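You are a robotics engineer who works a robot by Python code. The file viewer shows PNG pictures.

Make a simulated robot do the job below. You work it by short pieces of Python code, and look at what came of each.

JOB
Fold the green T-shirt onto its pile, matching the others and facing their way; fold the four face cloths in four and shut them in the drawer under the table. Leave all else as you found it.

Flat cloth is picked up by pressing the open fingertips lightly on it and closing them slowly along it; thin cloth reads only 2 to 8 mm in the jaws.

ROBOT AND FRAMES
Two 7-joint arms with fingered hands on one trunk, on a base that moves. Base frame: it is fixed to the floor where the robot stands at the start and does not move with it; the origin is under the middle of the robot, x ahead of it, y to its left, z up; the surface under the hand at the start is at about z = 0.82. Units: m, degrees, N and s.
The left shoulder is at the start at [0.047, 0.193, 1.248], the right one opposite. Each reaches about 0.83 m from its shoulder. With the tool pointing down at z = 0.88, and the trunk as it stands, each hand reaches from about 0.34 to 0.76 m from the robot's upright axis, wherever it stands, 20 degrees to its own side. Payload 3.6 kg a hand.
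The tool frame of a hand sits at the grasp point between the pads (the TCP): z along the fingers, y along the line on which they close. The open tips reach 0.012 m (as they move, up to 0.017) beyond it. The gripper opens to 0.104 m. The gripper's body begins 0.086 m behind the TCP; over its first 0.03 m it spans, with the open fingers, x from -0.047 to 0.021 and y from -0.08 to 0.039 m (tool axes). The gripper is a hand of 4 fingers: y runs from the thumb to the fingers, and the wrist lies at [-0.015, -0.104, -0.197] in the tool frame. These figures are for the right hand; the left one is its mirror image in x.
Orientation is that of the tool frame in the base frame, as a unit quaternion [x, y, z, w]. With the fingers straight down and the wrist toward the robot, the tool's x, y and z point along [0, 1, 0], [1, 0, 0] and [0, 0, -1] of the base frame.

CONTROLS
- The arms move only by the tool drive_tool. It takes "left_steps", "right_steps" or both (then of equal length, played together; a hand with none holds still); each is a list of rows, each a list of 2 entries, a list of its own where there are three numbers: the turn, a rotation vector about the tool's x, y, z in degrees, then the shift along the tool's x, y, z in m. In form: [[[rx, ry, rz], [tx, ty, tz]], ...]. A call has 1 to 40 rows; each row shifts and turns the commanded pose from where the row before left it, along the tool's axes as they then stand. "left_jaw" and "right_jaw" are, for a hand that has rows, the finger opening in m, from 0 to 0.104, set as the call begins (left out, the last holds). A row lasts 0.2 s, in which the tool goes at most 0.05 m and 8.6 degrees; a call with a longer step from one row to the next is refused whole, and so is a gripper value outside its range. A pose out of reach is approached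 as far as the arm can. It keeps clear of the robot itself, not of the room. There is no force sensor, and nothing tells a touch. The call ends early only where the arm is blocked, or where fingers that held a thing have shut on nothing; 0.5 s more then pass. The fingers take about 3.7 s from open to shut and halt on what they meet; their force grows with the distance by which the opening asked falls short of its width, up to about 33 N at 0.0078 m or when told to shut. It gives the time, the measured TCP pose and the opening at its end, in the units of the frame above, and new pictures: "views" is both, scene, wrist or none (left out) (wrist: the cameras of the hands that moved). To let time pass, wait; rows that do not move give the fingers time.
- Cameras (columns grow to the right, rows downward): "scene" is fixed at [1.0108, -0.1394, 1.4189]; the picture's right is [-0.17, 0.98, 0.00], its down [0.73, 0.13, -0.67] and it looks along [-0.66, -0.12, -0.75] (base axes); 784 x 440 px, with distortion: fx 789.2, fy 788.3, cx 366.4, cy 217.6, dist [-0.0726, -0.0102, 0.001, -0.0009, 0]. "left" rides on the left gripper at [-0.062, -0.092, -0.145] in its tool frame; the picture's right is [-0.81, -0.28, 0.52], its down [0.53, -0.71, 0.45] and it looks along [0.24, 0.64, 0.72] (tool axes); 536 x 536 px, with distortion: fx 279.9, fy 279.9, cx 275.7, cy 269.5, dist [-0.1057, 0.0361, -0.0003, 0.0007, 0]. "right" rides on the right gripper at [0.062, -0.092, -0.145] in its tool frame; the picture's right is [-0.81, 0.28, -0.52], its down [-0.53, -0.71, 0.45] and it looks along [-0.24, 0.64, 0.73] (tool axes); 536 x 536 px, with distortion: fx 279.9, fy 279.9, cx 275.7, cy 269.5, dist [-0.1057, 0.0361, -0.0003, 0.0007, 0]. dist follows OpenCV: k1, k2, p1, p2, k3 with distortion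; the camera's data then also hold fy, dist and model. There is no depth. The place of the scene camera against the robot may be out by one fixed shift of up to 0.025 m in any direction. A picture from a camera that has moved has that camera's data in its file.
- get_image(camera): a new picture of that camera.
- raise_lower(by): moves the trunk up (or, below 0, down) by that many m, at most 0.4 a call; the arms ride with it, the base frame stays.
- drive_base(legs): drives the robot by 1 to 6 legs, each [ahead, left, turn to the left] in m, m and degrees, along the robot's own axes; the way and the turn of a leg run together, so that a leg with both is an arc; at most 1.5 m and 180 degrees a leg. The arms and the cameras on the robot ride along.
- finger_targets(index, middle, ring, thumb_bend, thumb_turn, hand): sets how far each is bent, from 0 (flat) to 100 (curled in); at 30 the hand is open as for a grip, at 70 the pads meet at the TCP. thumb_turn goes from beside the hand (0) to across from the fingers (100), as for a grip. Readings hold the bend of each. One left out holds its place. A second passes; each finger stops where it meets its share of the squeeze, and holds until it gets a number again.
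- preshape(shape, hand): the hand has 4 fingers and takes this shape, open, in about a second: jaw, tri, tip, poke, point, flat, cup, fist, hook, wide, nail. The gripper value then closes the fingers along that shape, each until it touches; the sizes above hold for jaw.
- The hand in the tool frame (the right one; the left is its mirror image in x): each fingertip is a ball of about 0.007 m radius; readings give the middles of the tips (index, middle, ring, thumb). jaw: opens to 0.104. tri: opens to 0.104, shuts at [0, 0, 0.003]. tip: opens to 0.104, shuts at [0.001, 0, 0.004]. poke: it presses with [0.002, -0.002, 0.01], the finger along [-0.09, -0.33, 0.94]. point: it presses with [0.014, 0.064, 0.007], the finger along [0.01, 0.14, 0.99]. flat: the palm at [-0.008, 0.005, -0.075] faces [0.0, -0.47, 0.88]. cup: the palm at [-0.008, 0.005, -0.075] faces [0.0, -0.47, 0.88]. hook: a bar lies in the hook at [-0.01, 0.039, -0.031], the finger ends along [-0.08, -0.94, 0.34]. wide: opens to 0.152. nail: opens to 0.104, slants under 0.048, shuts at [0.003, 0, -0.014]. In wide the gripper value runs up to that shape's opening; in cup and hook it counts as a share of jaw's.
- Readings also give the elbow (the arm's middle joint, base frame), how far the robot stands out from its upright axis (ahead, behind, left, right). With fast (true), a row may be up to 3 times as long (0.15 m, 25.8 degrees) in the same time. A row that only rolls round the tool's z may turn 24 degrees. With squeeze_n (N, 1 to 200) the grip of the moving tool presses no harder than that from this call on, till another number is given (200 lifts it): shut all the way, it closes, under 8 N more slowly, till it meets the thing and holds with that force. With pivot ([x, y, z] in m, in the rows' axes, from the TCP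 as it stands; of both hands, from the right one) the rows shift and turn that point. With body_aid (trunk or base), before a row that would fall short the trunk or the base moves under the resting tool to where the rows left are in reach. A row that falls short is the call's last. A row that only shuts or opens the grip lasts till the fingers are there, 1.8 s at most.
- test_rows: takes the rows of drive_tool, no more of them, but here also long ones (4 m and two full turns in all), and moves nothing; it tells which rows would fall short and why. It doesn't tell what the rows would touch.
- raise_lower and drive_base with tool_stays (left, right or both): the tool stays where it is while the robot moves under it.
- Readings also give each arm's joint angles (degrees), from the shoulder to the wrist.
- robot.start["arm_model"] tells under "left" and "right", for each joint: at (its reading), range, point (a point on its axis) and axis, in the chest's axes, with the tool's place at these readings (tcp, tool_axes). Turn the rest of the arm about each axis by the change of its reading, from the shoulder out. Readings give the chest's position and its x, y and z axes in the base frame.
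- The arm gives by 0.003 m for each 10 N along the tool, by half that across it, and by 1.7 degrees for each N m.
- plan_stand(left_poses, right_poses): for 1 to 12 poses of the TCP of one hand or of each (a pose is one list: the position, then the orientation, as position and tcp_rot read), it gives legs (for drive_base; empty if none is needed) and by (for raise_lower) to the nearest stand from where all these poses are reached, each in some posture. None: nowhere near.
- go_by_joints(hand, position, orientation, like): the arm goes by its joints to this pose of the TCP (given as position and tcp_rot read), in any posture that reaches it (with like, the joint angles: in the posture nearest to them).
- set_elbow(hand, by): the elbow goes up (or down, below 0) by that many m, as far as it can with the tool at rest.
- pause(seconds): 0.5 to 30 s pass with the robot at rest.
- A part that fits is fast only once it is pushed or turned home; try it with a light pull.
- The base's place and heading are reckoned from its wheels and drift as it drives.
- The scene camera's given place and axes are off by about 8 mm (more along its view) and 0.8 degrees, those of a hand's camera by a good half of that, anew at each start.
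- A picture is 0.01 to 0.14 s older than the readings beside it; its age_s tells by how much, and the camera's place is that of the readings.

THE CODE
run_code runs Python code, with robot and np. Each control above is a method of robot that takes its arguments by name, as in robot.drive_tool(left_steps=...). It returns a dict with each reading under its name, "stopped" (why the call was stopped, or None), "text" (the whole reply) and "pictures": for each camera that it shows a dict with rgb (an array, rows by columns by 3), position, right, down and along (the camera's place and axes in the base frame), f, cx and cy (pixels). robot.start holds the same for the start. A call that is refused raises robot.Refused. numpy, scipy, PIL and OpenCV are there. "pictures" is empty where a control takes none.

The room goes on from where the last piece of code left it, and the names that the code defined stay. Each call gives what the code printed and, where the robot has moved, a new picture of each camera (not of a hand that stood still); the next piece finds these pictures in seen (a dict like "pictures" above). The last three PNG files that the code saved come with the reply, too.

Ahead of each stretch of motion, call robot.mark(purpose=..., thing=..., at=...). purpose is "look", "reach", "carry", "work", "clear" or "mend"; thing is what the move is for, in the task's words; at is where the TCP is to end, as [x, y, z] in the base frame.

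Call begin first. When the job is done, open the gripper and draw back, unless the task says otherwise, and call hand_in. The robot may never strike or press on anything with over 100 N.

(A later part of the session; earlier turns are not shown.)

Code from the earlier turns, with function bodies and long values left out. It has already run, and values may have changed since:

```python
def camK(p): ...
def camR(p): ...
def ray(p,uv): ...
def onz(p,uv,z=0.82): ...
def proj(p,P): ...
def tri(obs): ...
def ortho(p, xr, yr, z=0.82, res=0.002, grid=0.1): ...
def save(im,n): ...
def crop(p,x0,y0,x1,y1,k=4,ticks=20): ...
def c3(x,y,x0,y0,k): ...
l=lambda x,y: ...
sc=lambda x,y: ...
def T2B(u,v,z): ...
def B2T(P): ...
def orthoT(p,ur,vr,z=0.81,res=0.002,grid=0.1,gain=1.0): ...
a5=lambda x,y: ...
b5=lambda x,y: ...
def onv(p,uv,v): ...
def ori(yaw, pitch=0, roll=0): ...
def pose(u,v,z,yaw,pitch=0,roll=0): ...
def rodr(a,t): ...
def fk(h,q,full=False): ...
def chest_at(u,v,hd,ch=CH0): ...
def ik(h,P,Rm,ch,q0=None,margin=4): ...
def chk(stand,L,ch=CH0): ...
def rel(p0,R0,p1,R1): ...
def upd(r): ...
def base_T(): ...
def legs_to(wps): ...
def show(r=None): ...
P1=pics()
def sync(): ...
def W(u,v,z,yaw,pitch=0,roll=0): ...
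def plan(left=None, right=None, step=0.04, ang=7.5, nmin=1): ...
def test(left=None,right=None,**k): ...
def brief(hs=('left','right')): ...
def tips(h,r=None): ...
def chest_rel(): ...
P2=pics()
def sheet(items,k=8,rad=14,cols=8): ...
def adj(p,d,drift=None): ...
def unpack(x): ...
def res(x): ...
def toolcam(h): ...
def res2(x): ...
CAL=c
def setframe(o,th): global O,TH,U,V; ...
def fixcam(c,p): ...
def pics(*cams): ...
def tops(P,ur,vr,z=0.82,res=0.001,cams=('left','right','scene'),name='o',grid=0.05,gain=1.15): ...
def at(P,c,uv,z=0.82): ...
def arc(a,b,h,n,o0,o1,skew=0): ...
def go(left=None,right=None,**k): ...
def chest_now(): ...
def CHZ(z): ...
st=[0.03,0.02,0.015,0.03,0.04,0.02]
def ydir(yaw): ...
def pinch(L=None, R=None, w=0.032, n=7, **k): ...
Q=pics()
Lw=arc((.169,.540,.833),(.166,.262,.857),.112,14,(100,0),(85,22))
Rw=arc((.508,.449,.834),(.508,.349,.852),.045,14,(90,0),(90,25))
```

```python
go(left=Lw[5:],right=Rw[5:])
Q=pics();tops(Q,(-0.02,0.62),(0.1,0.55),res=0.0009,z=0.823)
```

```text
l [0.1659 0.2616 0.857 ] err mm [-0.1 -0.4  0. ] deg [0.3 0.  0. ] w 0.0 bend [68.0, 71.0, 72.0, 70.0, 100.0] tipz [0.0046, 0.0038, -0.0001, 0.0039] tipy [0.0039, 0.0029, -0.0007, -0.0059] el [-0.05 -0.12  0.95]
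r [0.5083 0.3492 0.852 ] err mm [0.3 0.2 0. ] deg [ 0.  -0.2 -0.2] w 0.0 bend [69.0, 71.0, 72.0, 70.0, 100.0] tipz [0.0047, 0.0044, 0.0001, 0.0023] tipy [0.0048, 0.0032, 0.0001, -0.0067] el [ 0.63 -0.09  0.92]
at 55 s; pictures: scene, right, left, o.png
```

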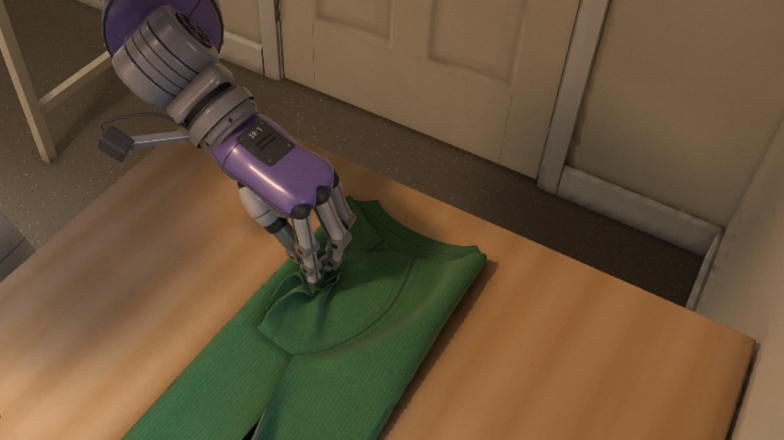

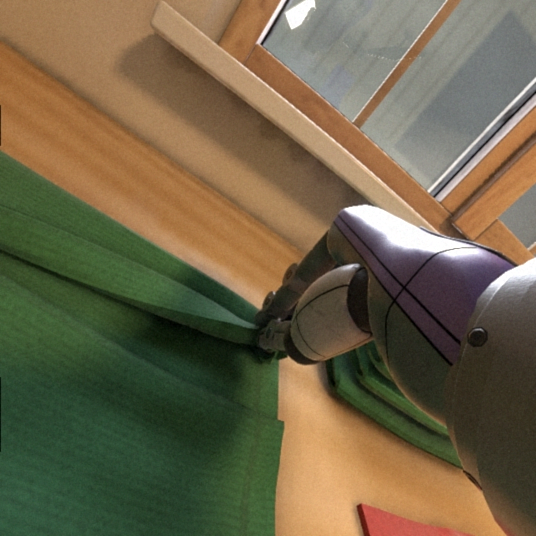

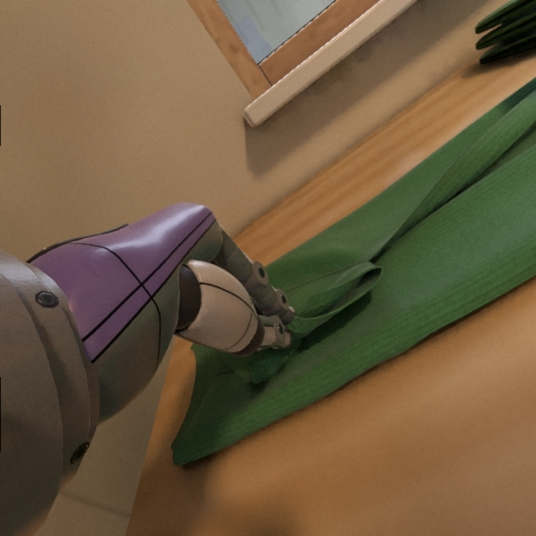

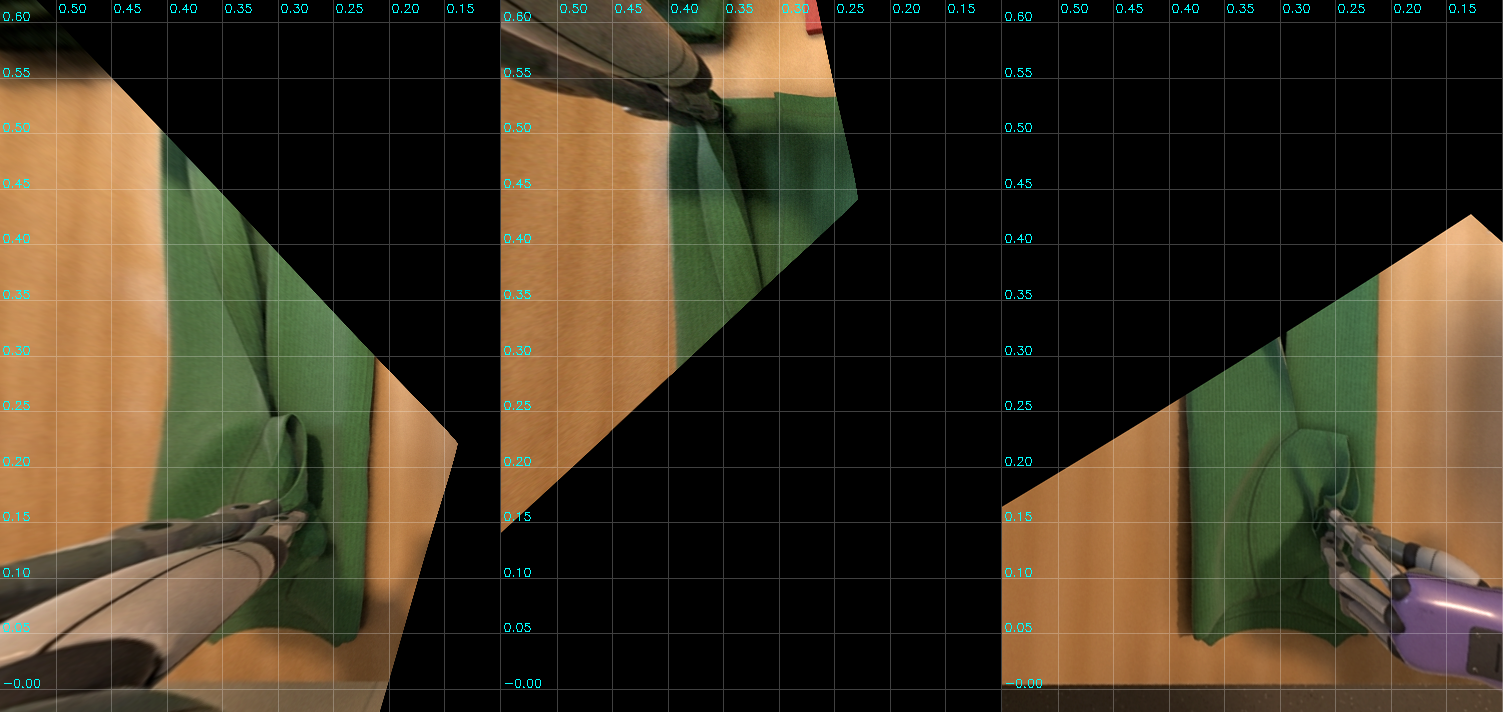

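```python
P2c={k:adj(P2[k],CAL[k]) for k in('left','right')};P1c={k:adj(P1[k],CAL[k]) for k in('left','right')}
save(np.hstack([crop(P2['right'],170,120,320,270,6),crop(P2['left'],360,0,536,150,6)]),'a')
save(np.hstack([orthoT(P2c[k],(0.52,0.85),(0.3,0.66),z=z,res=0.0007,grid=0.05) for k,z in (('right',0.868),('left',0.868),('right',0.82))]),'b')
```

```text
at 55 s; pictures: a.png, b.png
```

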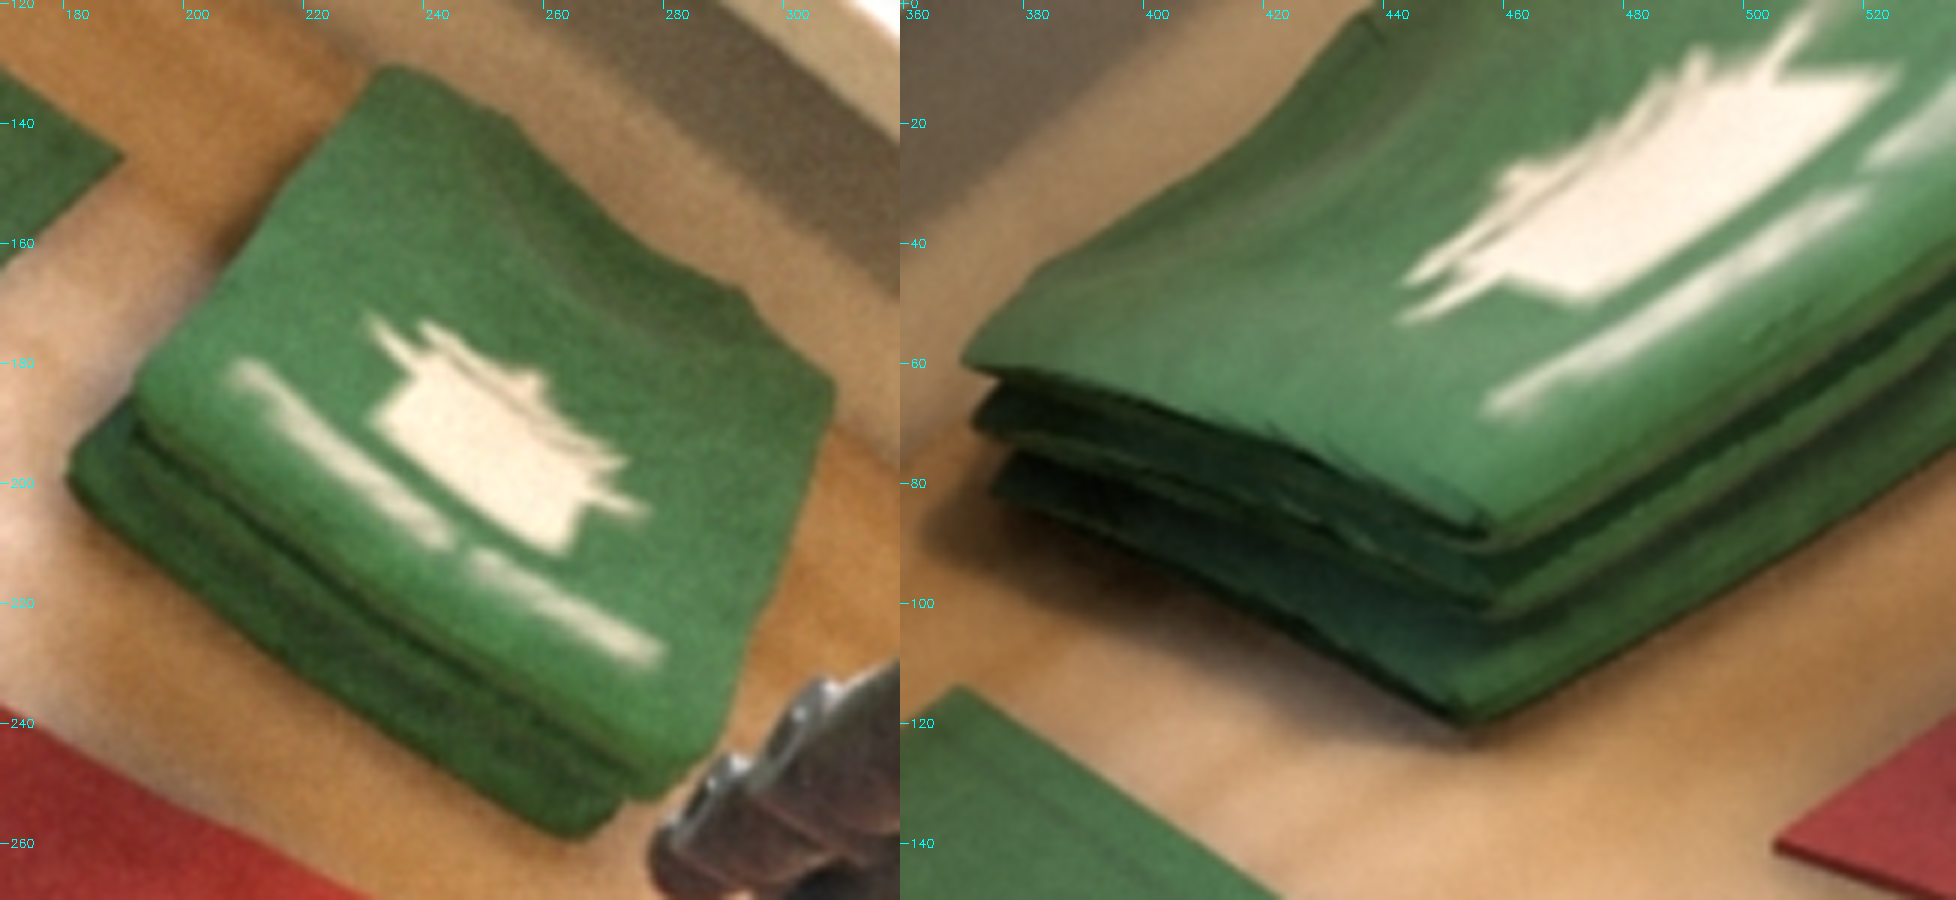

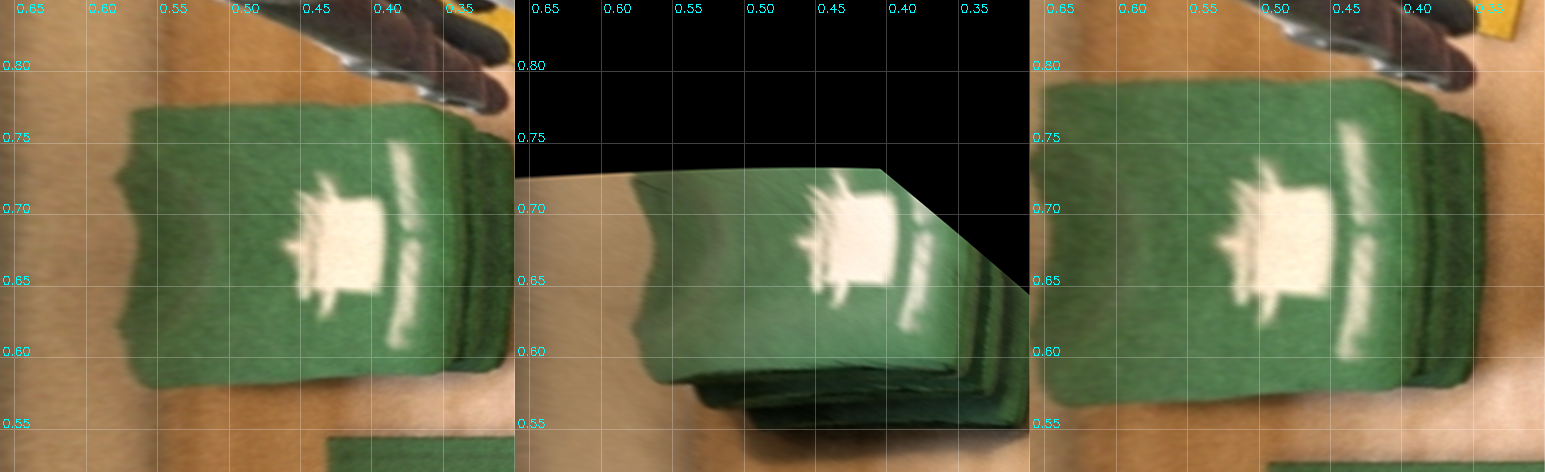

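```python
L1=[W(.166,.276,.856,85,20)];R1=[W(.508,.354,.851,90,22)]
go(left=L1,right=R1,step=0.006)
Q=pics();tops(Q,(-0.02,0.62),(0.1,0.55),res=0.0009,z=0.825)
Lw=[W(.166,.276,.856+dz,85,pt) for dz,pt in ((0,20),(.001,15),(.001,10),(.001,4),(.001,-2),(.001,-8))]+[W(.166,.255,.854,85,-14),W(.164,.205,.853,85,-14),W(.164,.20,.91,85,-5)]
Rw=[W(.508,.354,.851+dz,90,pt) for dz,pt in ((0,22),(.001,16),(.001,10),(.001,4),(.001,-2),(.001,-8))]+[W(.508,.335,.848,90,-14),W(.508,.285,.847,90,-14),W(.508,.28,.91,90,-5)]
st=[.02]*6+[.012,.013,.03]
test(left=Lw,right=Rw,step=st)
```

```text
l [0.166  0.2754 0.8564] err mm [-0.  -0.6  0.4] deg [-0.1  0.3  0.1] w 0.0 bend [68.0, 71.0, 72.0, 70.0, 100.0] tipz [0.0046, 0.0038, -0.0001, 0.0039] tipy [0.0039, 0.0029, -0.0007, -0.0059] el [-0.05 -0.1   0.94]
r [0.5075 0.3537 0.8506] err mm [-0.5 -0.3 -0.4] deg [-0.2 -0.1 -0.1] w 0.0 bend [69.0, 71.0, 72.0, 70.0, 100.0] tipz [0.0047, 0.0044, 0.0001, 0.0023] tipy [0.0048, 0.0032, 0.0001, -0.0067] el [ 0.63 -0.08  0.92]
15 rows: every row is in reach
left fingertips at the last pose, as now bent (base frame): [[0.546, -0.314, 0.904], [0.527, -0.306, 0.906], [0.512, -0.301, 0.909], [0.532, -0.319, 0.906]]
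right fingertips at the last pose, as now bent (base frame): [[0.881, -0.361, 0.904], [0.897, -0.368, 0.905], [0.913, -0.377, 0.91], [0.885, -0.374, 0.907]]
at 56 s; pictures: scene, right, left, o.png
```

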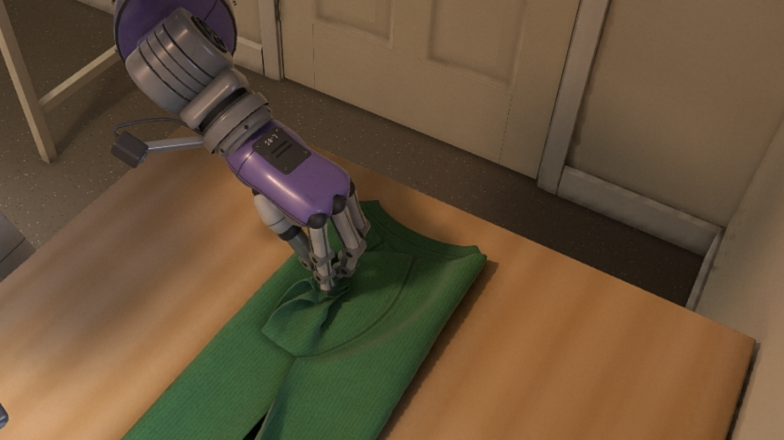

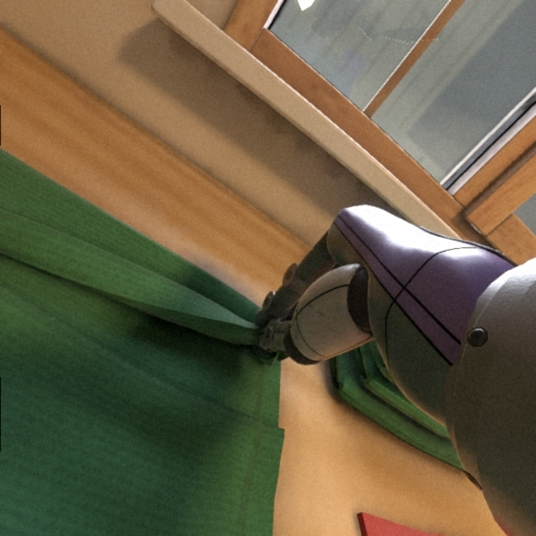

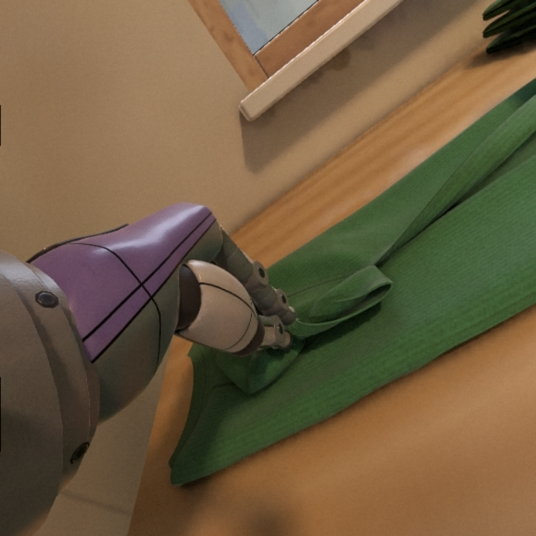

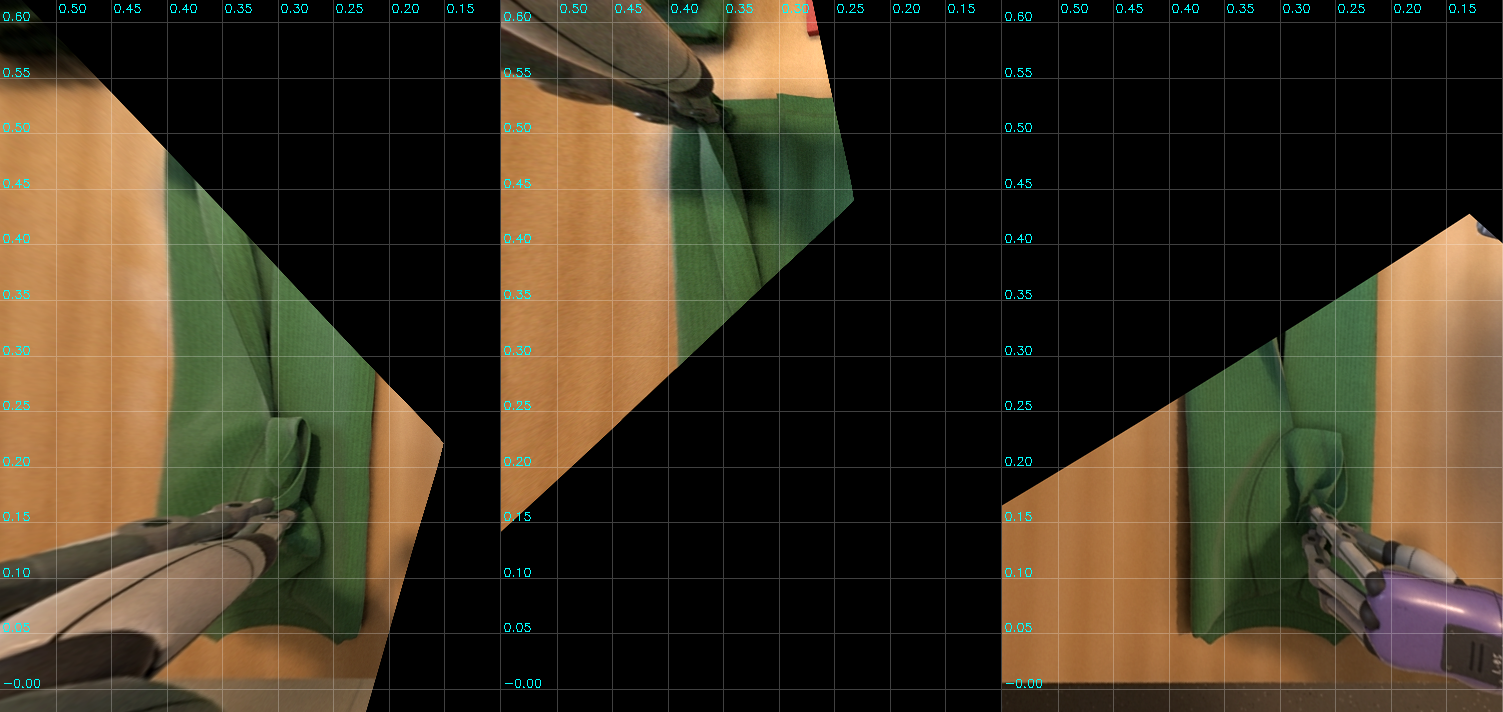

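```python
robot.mark(purpose='clear',thing='green T-shirt',at=list(Lw[-1][0]))
go(left=Lw,right=Rw,step=st,lj=0.036,rj=0.036)
Q=pics();tops(Q,(-0.02,0.62),(0.1,0.55),res=0.0009,z=0.825)
```

```text
l [0.1637 0.1992 0.91  ] err mm [-0.3 -0.8  0. ] deg [ 0.1  0.2 -0.4] w 0.0348 bend [56.0, 56.0, 56.0, 57.0, 100.0] tipz [0.0037, 0.0036, 0.0003, 0.003] tipy [0.0244, 0.0248, 0.0249, -0.0256] el [-0.05 -0.03  0.96]
r [0.5084 0.2802 0.9102] err mm [0.4 0.2 0.2] deg [-0.1  0.   0.2] w 0.0356 bend [56.0, 56.0, 56.0, 57.0, 100.0] tipz [0.004, 0.0045, 0.0003, 0.0029] tipy [0.0242, 0.0248, 0.0256, -0.0262] el [ 0.65 -0.01  0.94]
at 61 s; pictures: scene, right, left, o.png
```

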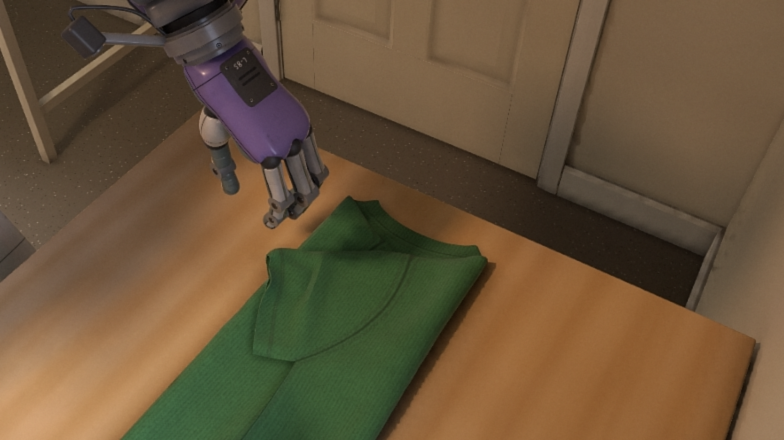

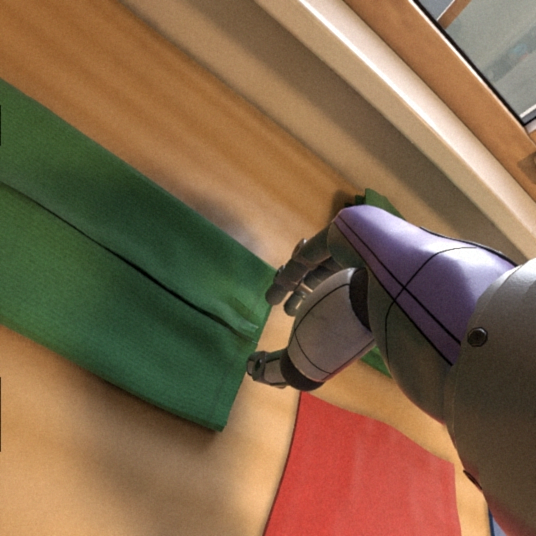

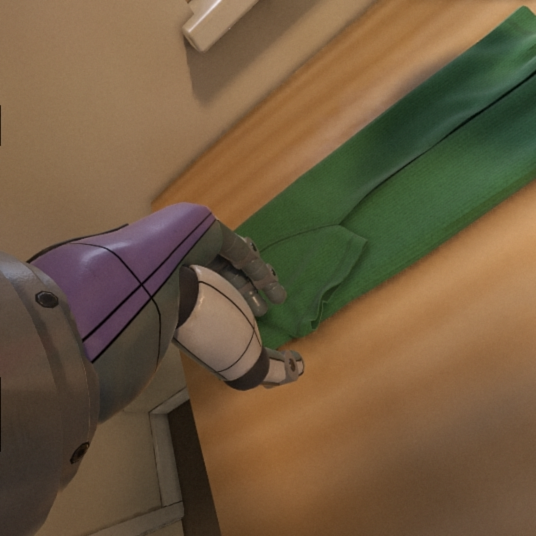

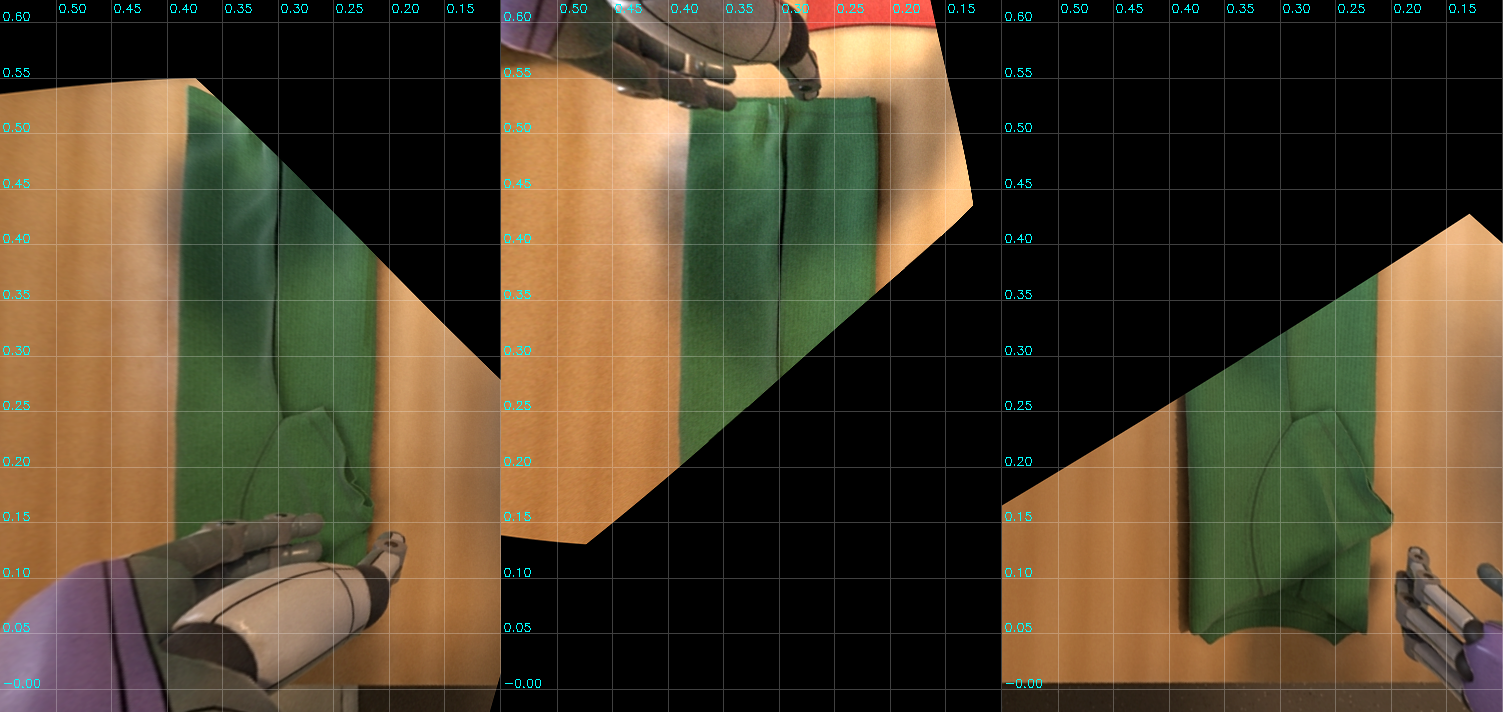

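```python
CH3=chest_rel();b=base_T();print(b)
chk(b,[('left',(.51,.352,.832,0)),('left',(.51,.352,.832,15)),('left',(.3,.352,.98,0,10)),('left',(.07,.358,.86,0,20)),('right',(.51,.236,.832,180)),('right',(.3,.236,.98,180,-10)),('right',(.07,.242,.86,180,-20)),('right',(.07,.242,.86,180,0)),('right',(.27,.24,.84,0,-35)),('left',(.27,.36,.84,0,-35))],CH3)
RA=[W(.51,.25,.91,135,0),W(.512,.236,.86,180,0)];LA=[W(.33,.32,.92,45,0),W(.512,.352,.86,0,0)]
test(left=LA,right=RA)
```

```text
(np.float64(0.3149750209108564), np.float64(-0.1711005489288039), np.float64(89.91861956129502))
l (0.51, 0.352, 0.832, 0) OK  [ 77 -18 -36  41  49 -71 -57] [0.24 0.13 1.04]
l (0.51, 0.352, 0.832, 15) OK  [ 78  -8 -59  55  57 -60 -28] [0.19 0.14 1.04]
l (0.3, 0.352, 0.98, 0, 10) OK  [  69    4  -12   85   62 -105  -53] [0.11 0.13 1.  ]
l (0.07, 0.358, 0.86, 0, 20) OK  [  66   26   -1   51   77 -105  -94] [-0.01  0.1   1.01]
r (0.51, 0.236, 0.832, 180) OK  [  38   29   -6  104   69 -100  -67] [ 0.66 -0.02  0.94]
r (0.3, 0.236, 0.98, 180, -10) OK  [  70   10  -36  111   61 -111  -22] [0.54 0.12 1.  ]
r (0.07, 0.242, 0.86, 180, -20) NO 0.004 1.3 [ 96 -19 -90  57  76 -68 -15] [0.38 0.16 1.11]
r (0.07, 0.242, 0.86, 180, 0) OK  [ 74 -10 -64  72  55 -68 -25] [0.43 0.13 1.02]
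r (0.27, 0.24, 0.84, 0, -35) OK  [  68   12  -62  102   45 -111  159] [0.55 0.11 0.99]
l (0.27, 0.36, 0.84, 0, -35) OK  [  74    2  -42   66   34 -102  -52] [0.13 0.14 1.02]
13 rows: every row is in reach
left fingertips at the last pose, as now bent (base frame): [[0.937, -0.316, 0.855], [0.944, -0.3, 0.855], [0.95, -0.285, 0.859], [0.892, -0.292, 0.856]]
right fingertips at the last pose, as now bent (base frame): [[0.849, -0.405, 0.856], [0.855, -0.39, 0.856], [0.86, -0.374, 0.86], [0.898, -0.419, 0.857]]
at 61 s; pictures: scene
```

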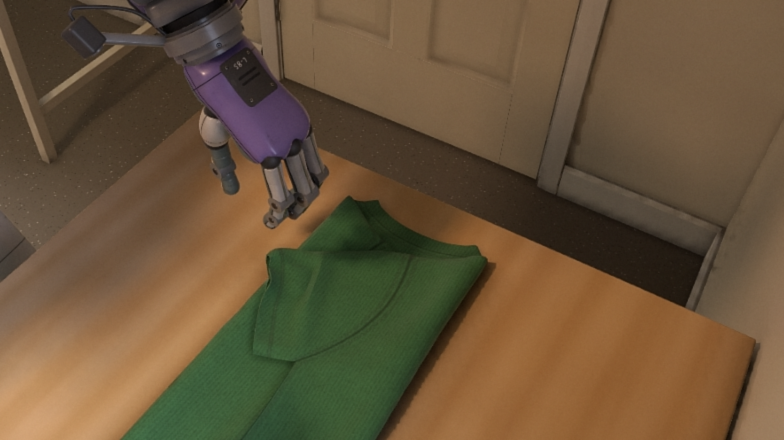

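```python
LA=[W(.33,.32,.92,45,0),W(.509,.355,.865,0,0),W(.509,.355,.846,0,0)];RA=[W(.51,.25,.91,135,0),W(.508,.235,.865,180,0),W(.508,.235,.846,180,0)]
Lw=arc((.496,.355,.833),(.084,.361,.860),.13,18,(0,0),(0,15));Rw=arc((.495,.235,.833),(.084,.241,.860),.13,18,(180,0),(175,-8))
test(left=LA+Lw,right=RA+Rw,step=0.045)
```

```text
32 rows: every row is in reach
left fingertips at the last pose, as now bent (base frame): [[0.543, -0.15, 0.862], [0.549, -0.134, 0.862], [0.554, -0.119, 0.866], [0.499, -0.126, 0.85]]
right fingertips at the last pose, as now bent (base frame): [[0.454, -0.24, 0.852], [0.462, -0.225, 0.852], [0.467, -0.21, 0.856], [0.502, -0.258, 0.86]]
at 61 s; pictures: scene
```

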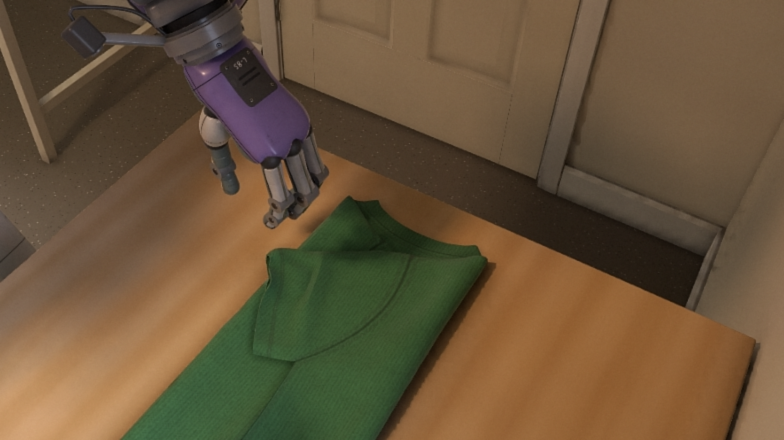

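```python
robot.mark(purpose='reach',thing='green T-shirt',at=list(LA[-1][0]))
go(left=LA,right=RA,step=0.04)
Q=pics();tops(Q,(0.35,0.65),(0.1,0.5),res=0.0006,z=0.824,cams=('left','right'))
```

```text
l [0.5087 0.3546 0.8458] err mm [-0.3 -0.4 -0.2] deg [ 0.   0.  -0.1] w 0.0348 bend [56.0, 56.0, 56.0, 57.0, 100.0] tipz [0.0037, 0.0036, 0.0003, 0.003] tipy [0.0244, 0.0248, 0.0249, -0.0256] el [0.21 0.16 1.07]
r [0.5078 0.235  0.8455] err mm [-0.2 -0.  -0.5] deg [ 0.1 -0.1 -0.1] w 0.0356 bend [56.0, 56.0, 56.0, 57.0, 100.0] tipz [0.004, 0.0045, 0.0003, 0.0029] tipy [0.0242, 0.0248, 0.0256, -0.0262] el [ 0.71 -0.02  0.98]
at 64 s; pictures: scene, right, left, o.png
```

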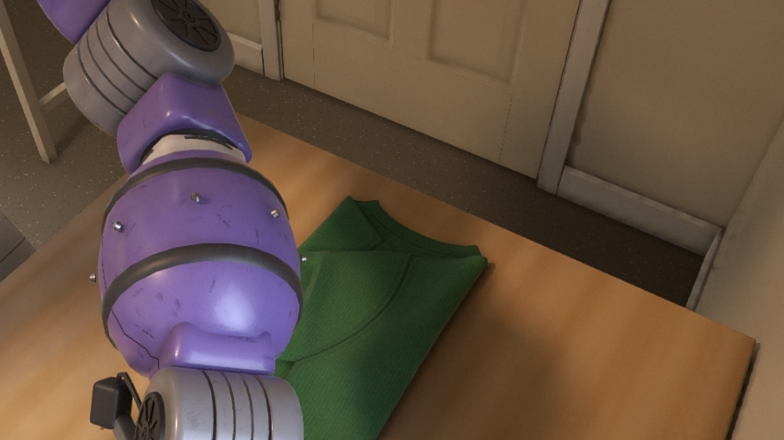

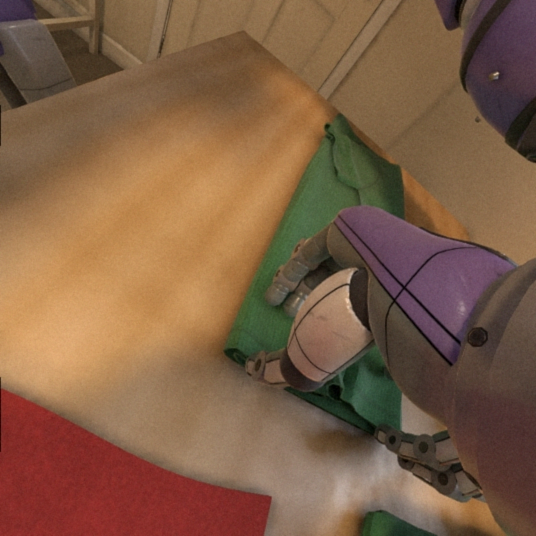

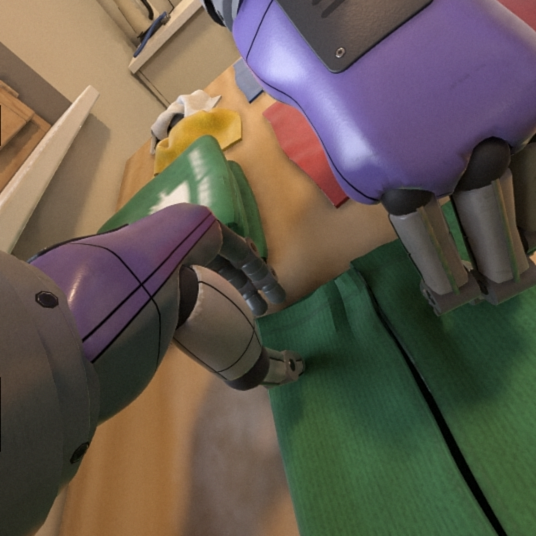

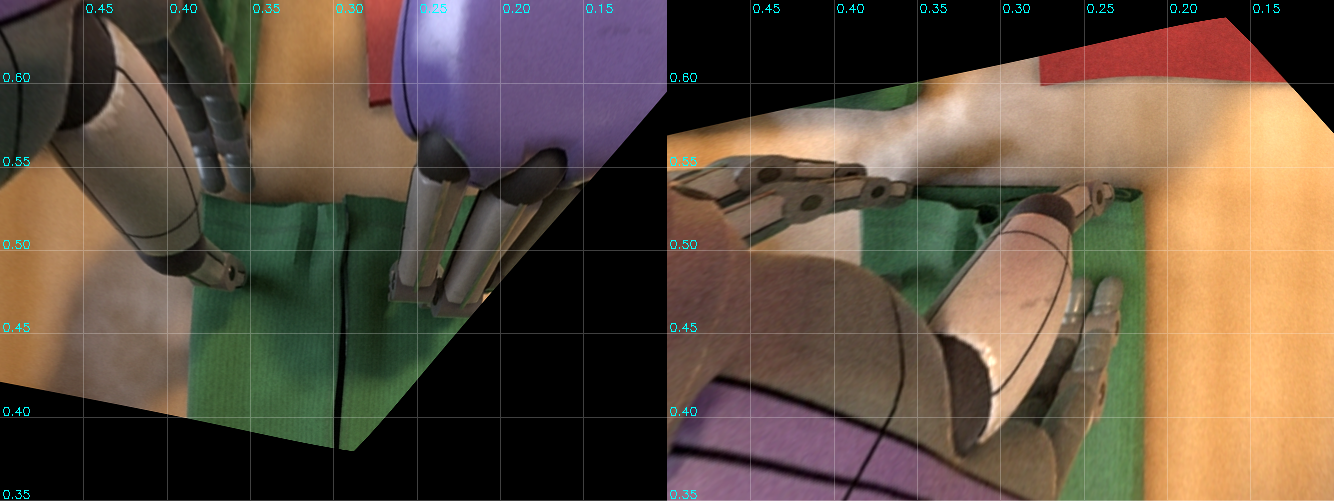

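```python
robot.mark(purpose='reach',thing='green T-shirt',at=list(T2B(.5,.354,.831)))
pinch(L=(.513,.354,.831,0,-0.014),R=(.512,.236,.831,180,0.014),w=0.036)
Lw=arc((.499,.354,.834),(.084,.361,.860),.13,18,(0,0),(0,15));Rw=arc((.498,.236,.834),(.084,.242,.860),.13,18,(180,0),(175,-8))
robot.mark(purpose='work',thing='green T-shirt',at=list(Lw[-1][0]))
go(left=Lw[:4],right=Rw[:4],step=0.045)
```

```text
l [0.5128 0.3533 0.8338] err mm [-0.2 -0.7  2.8] deg [ 0.1  0.1 -0.2] w 0.0356 bend [56.0, 56.0, 56.0, 56.0, 100.0] tipz [0.0037, 0.0036, 0.0003, 0.0037] tipy [0.0244, 0.0248, 0.0249, -0.0274] el [0.22 0.16 1.07]
r [0.5106 0.2358 0.834 ] err mm [-1.4 -0.2  3. ] deg [-0.3 -0.4  0. ] w 0.0361 bend [56.0, 56.0, 56.0, 57.0, 100.0] tipz [0.004, 0.003, 0.0003, 0.0029] tipy [0.0242, 0.0253, 0.0256, -0.0262] el [ 0.71 -0.02  0.98]
l [0.4995 0.3535 0.8337] err mm [ 0.5 -0.5  2.7] deg [-0.1 -0.1 -0.2] w 0.0 bend [70.0, 71.0, 72.0, 66.0, 100.0] tipz [0.0039, 0.004, -0.0004, 0.0033] tipy [0.0021, 0.0038, -0.0007, -0.0127] el [0.19 0.17 1.08]
r [0.4978 0.2365 0.8344] err mm [-0.2  0.5  3.4] deg [-0.2 -0.4  0. ] w 0.0031 bend [69.0, 68.0, 70.0, 70.0, 100.0] tipz [0.0041, 0.0042, -0.0008, 0.0018] tipy [0.0098, 0.0099, 0.0059, -0.0064] el [ 0.7  -0.02  0.98]
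l [0.4501 0.3546 0.9202] err mm [-0.3 -0.2 -0.4] deg [ 0.1  0.  -0. ] w 0.0 bend [70.0, 71.0, 72.0, 66.0, 100.0] tipz [0.0036, 0.0046, -0.0004, 0.0029] tipy [0.0029, 0.0047, -0.0007, -0.0118] el [0.11 0.19 1.12]
r [0.4494 0.2367 0.9202] err mm [-0.2 -0.  -0.4] deg [ 0. -0.  0.] w 0.0024 bend [68.0, 69.0, 71.0, 72.0, 100.0] tipz [0.004, 0.0024, 0.0, 0.0007] tipy [0.0102, 0.0082, 0.0051, -0.0029] el [0.69 0.03 0.99]
at 68 s; pictures: scene, right, left
```

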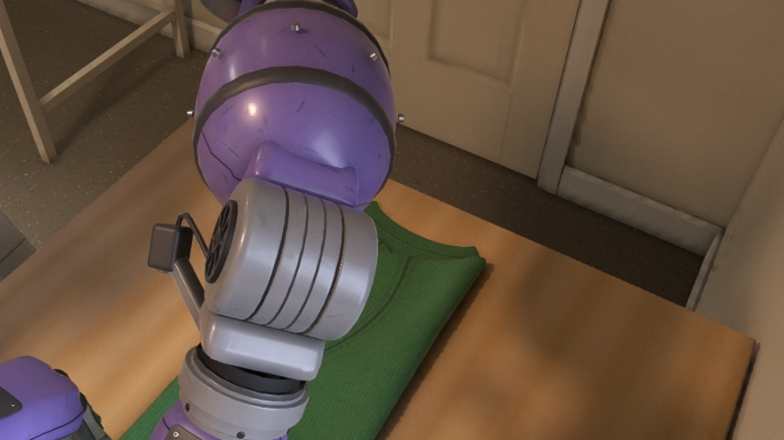

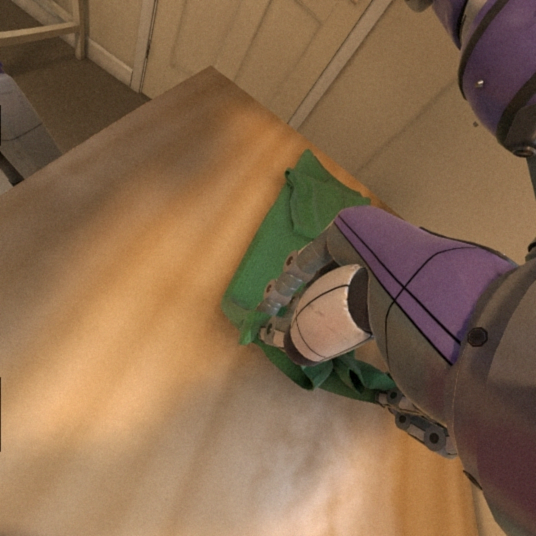

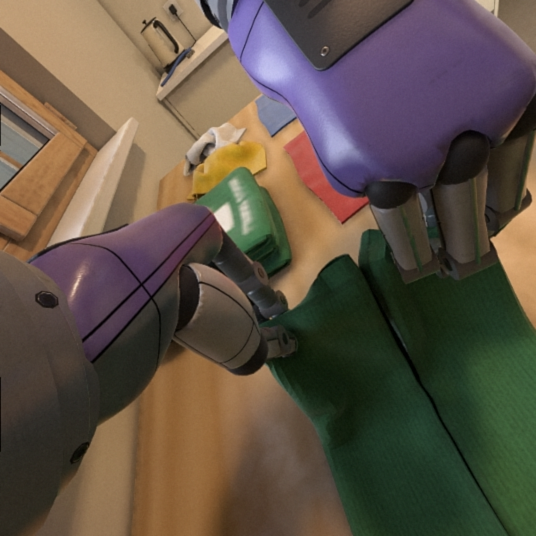

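```python
Lw=arc((.499,.354,.834),(.088,.366,.862),.13,18,(0,0),(0,15));Rw=arc((.498,.236,.834),(.088,.240,.862),.13,18,(180,0),(175,-8))
go(left=Lw[4:],right=Rw[4:],step=0.045)
Q=pics();tops(Q,(-0.02,0.42),(0.1,0.5),res=0.0007,z=0.83)
```

```text
l [0.0875 0.3646 0.8614] err mm [-0.5 -1.4 -0.6] deg [-0.   0.1  0.1] w 0.0 bend [70.0, 70.0, 72.0, 66.0, 100.0] tipz [0.0036, 0.0046, -0.0004, 0.0029] tipy [0.0029, 0.0047, -0.0007, -0.0118] el [-0.08  0.1   1.09]
r [0.088  0.2404 0.8617] err mm [-0.   0.4 -0.3] deg [-0.1  0.   0. ] w 0.0024 bend [68.0, 70.0, 71.0, 72.0, 100.0] tipz [0.0034, 0.0024, 0.0004, 0.0009] tipy [0.0106, 0.0082, 0.0036, -0.0025] el [0.44 0.16 1.07]
at 71 s; pictures: scene, right, left, o.png
```

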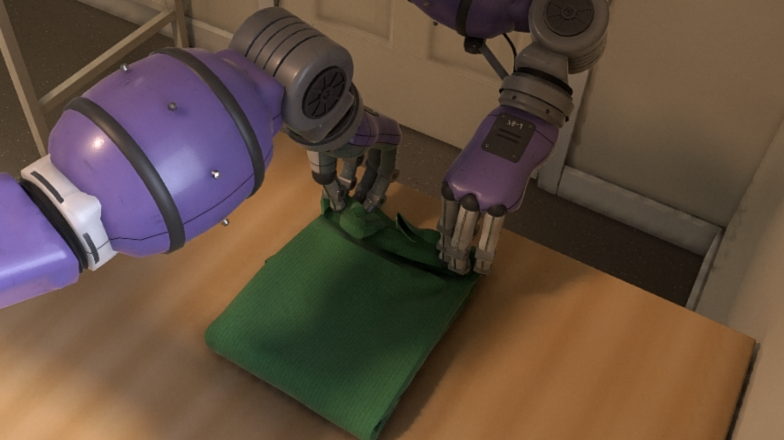

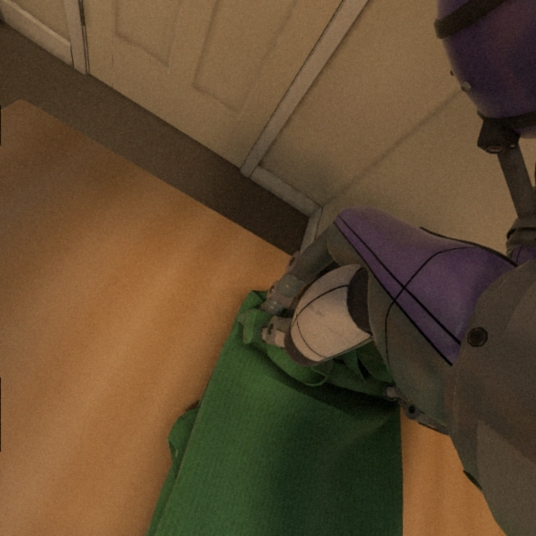

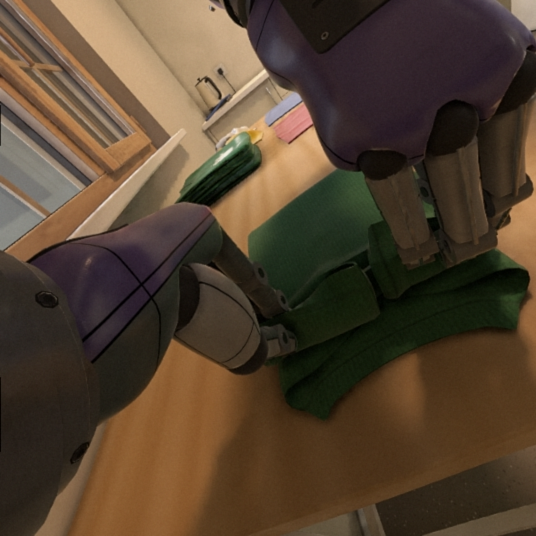

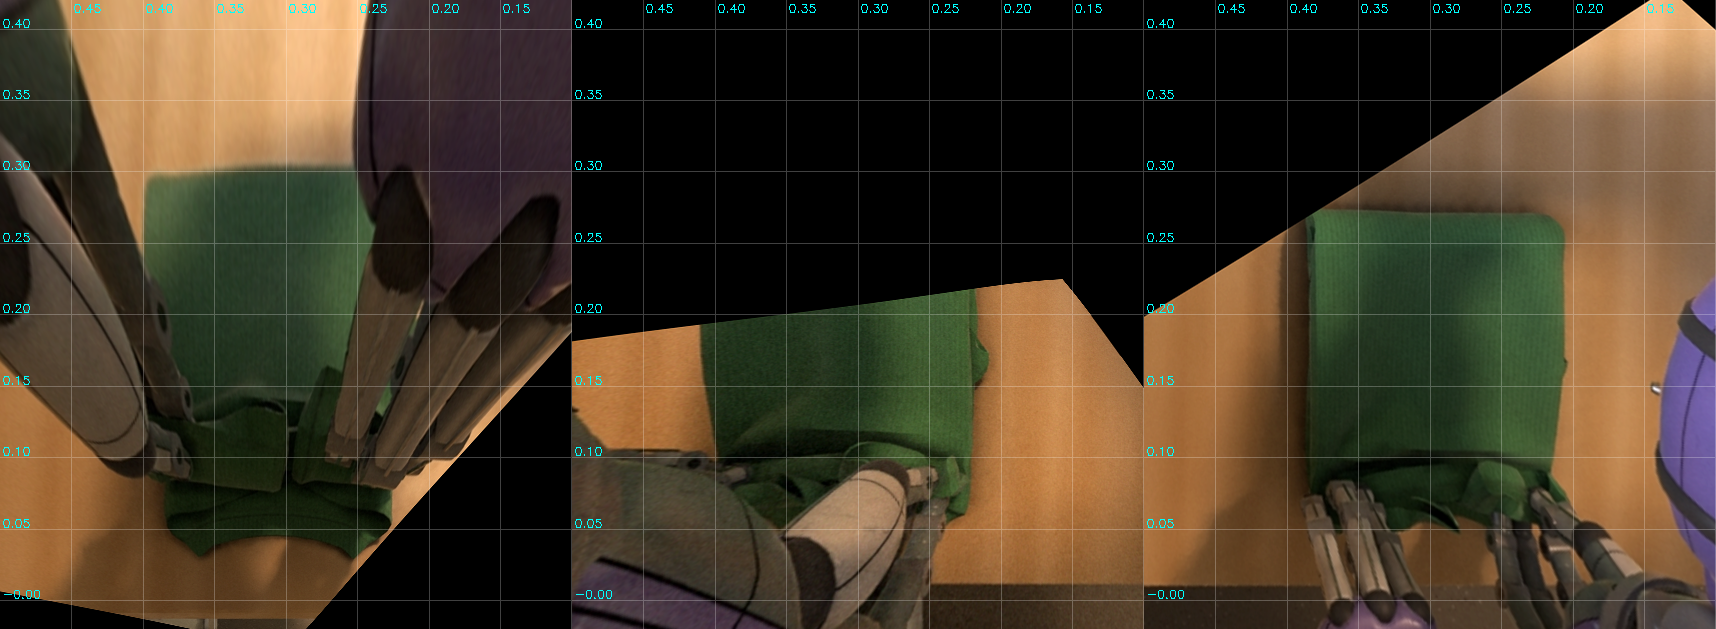

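```python
Lw=[W(.088,.366,.862-dz,0,pt) for dz,pt in ((0,15),(.001,11),(.002,6),(.003,1),(.004,-4),(.005,-8))]+[W(.07,.366,.853,0,-10),W(.03,.366,.851,0,-10),W(.035,.366,.90,0,-5)]
Rw=[W(.088,.240,.862-dz,175,pt) for dz,pt in ((0,-8),(.001,-5),(.002,-1),(.003,3),(.004,7),(.005,10))]+[W(.07,.24,.853,175,12),W(.03,.24,.851,175,12),W(.035,.24,.90,170,8)]
st=[.02]*6+[.012,.013,.03]
test(left=Lw,right=Rw,step=st)
```

```text
14 rows: every row is in reach
left fingertips at the last pose, as now bent (base frame): [[0.478, -0.12, 0.896], [0.485, -0.104, 0.895], [0.489, -0.086, 0.9], [0.466, -0.108, 0.898]]
right fingertips at the last pose, as now bent (base frame): [[0.421, -0.228, 0.897], [0.432, -0.214, 0.898], [0.444, -0.203, 0.9], [0.435, -0.229, 0.898]]
at 72 s; pictures: scene
```

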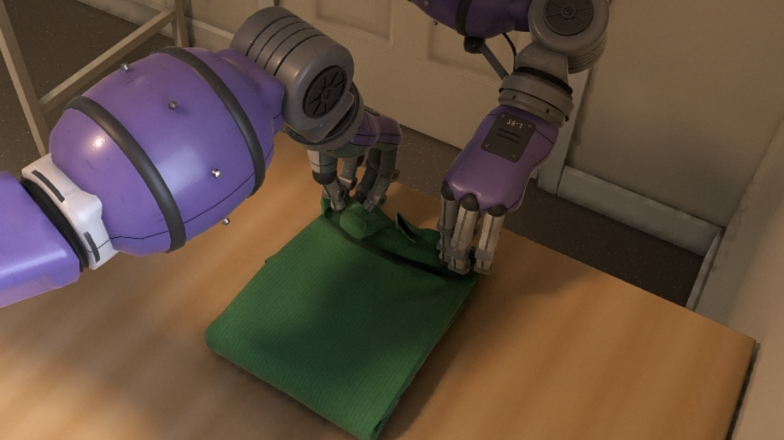

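```python
robot.mark(purpose='clear',thing='green T-shirt',at=list(Lw[-1][0]))
go(left=Lw,right=Rw,step=st,lj=0.04,rj=0.04)
Q=pics();tops(Q,(-0.02,0.42),(0.1,0.5),res=0.0007,z=0.835)
```

```text
l [0.0348 0.3649 0.9002] err mm [-0.2 -1.1  0.2] deg [ 0.1  0.  -0. ] w 0.0403 bend [54.0, 55.0, 55.0, 54.0, 100.0] tipz [0.004, 0.0034, -0.0003, 0.0031] tipy [0.0268, 0.0271, 0.0285, -0.028] el [-0.1   0.1   1.13]
r [0.0357 0.2407 0.8997] err mm [ 0.7  0.7 -0.3] deg [-0.2 -0.4  0.2] w 0.0405 bend [55.0, 55.0, 55.0, 54.0, 100.0] tipz [0.004, 0.0038, 0.0005, 0.003] tipy [0.0271, 0.0269, 0.0268, -0.0275] el [0.45 0.17 1.09]
at 76 s; pictures: scene, right, left, o.png
```

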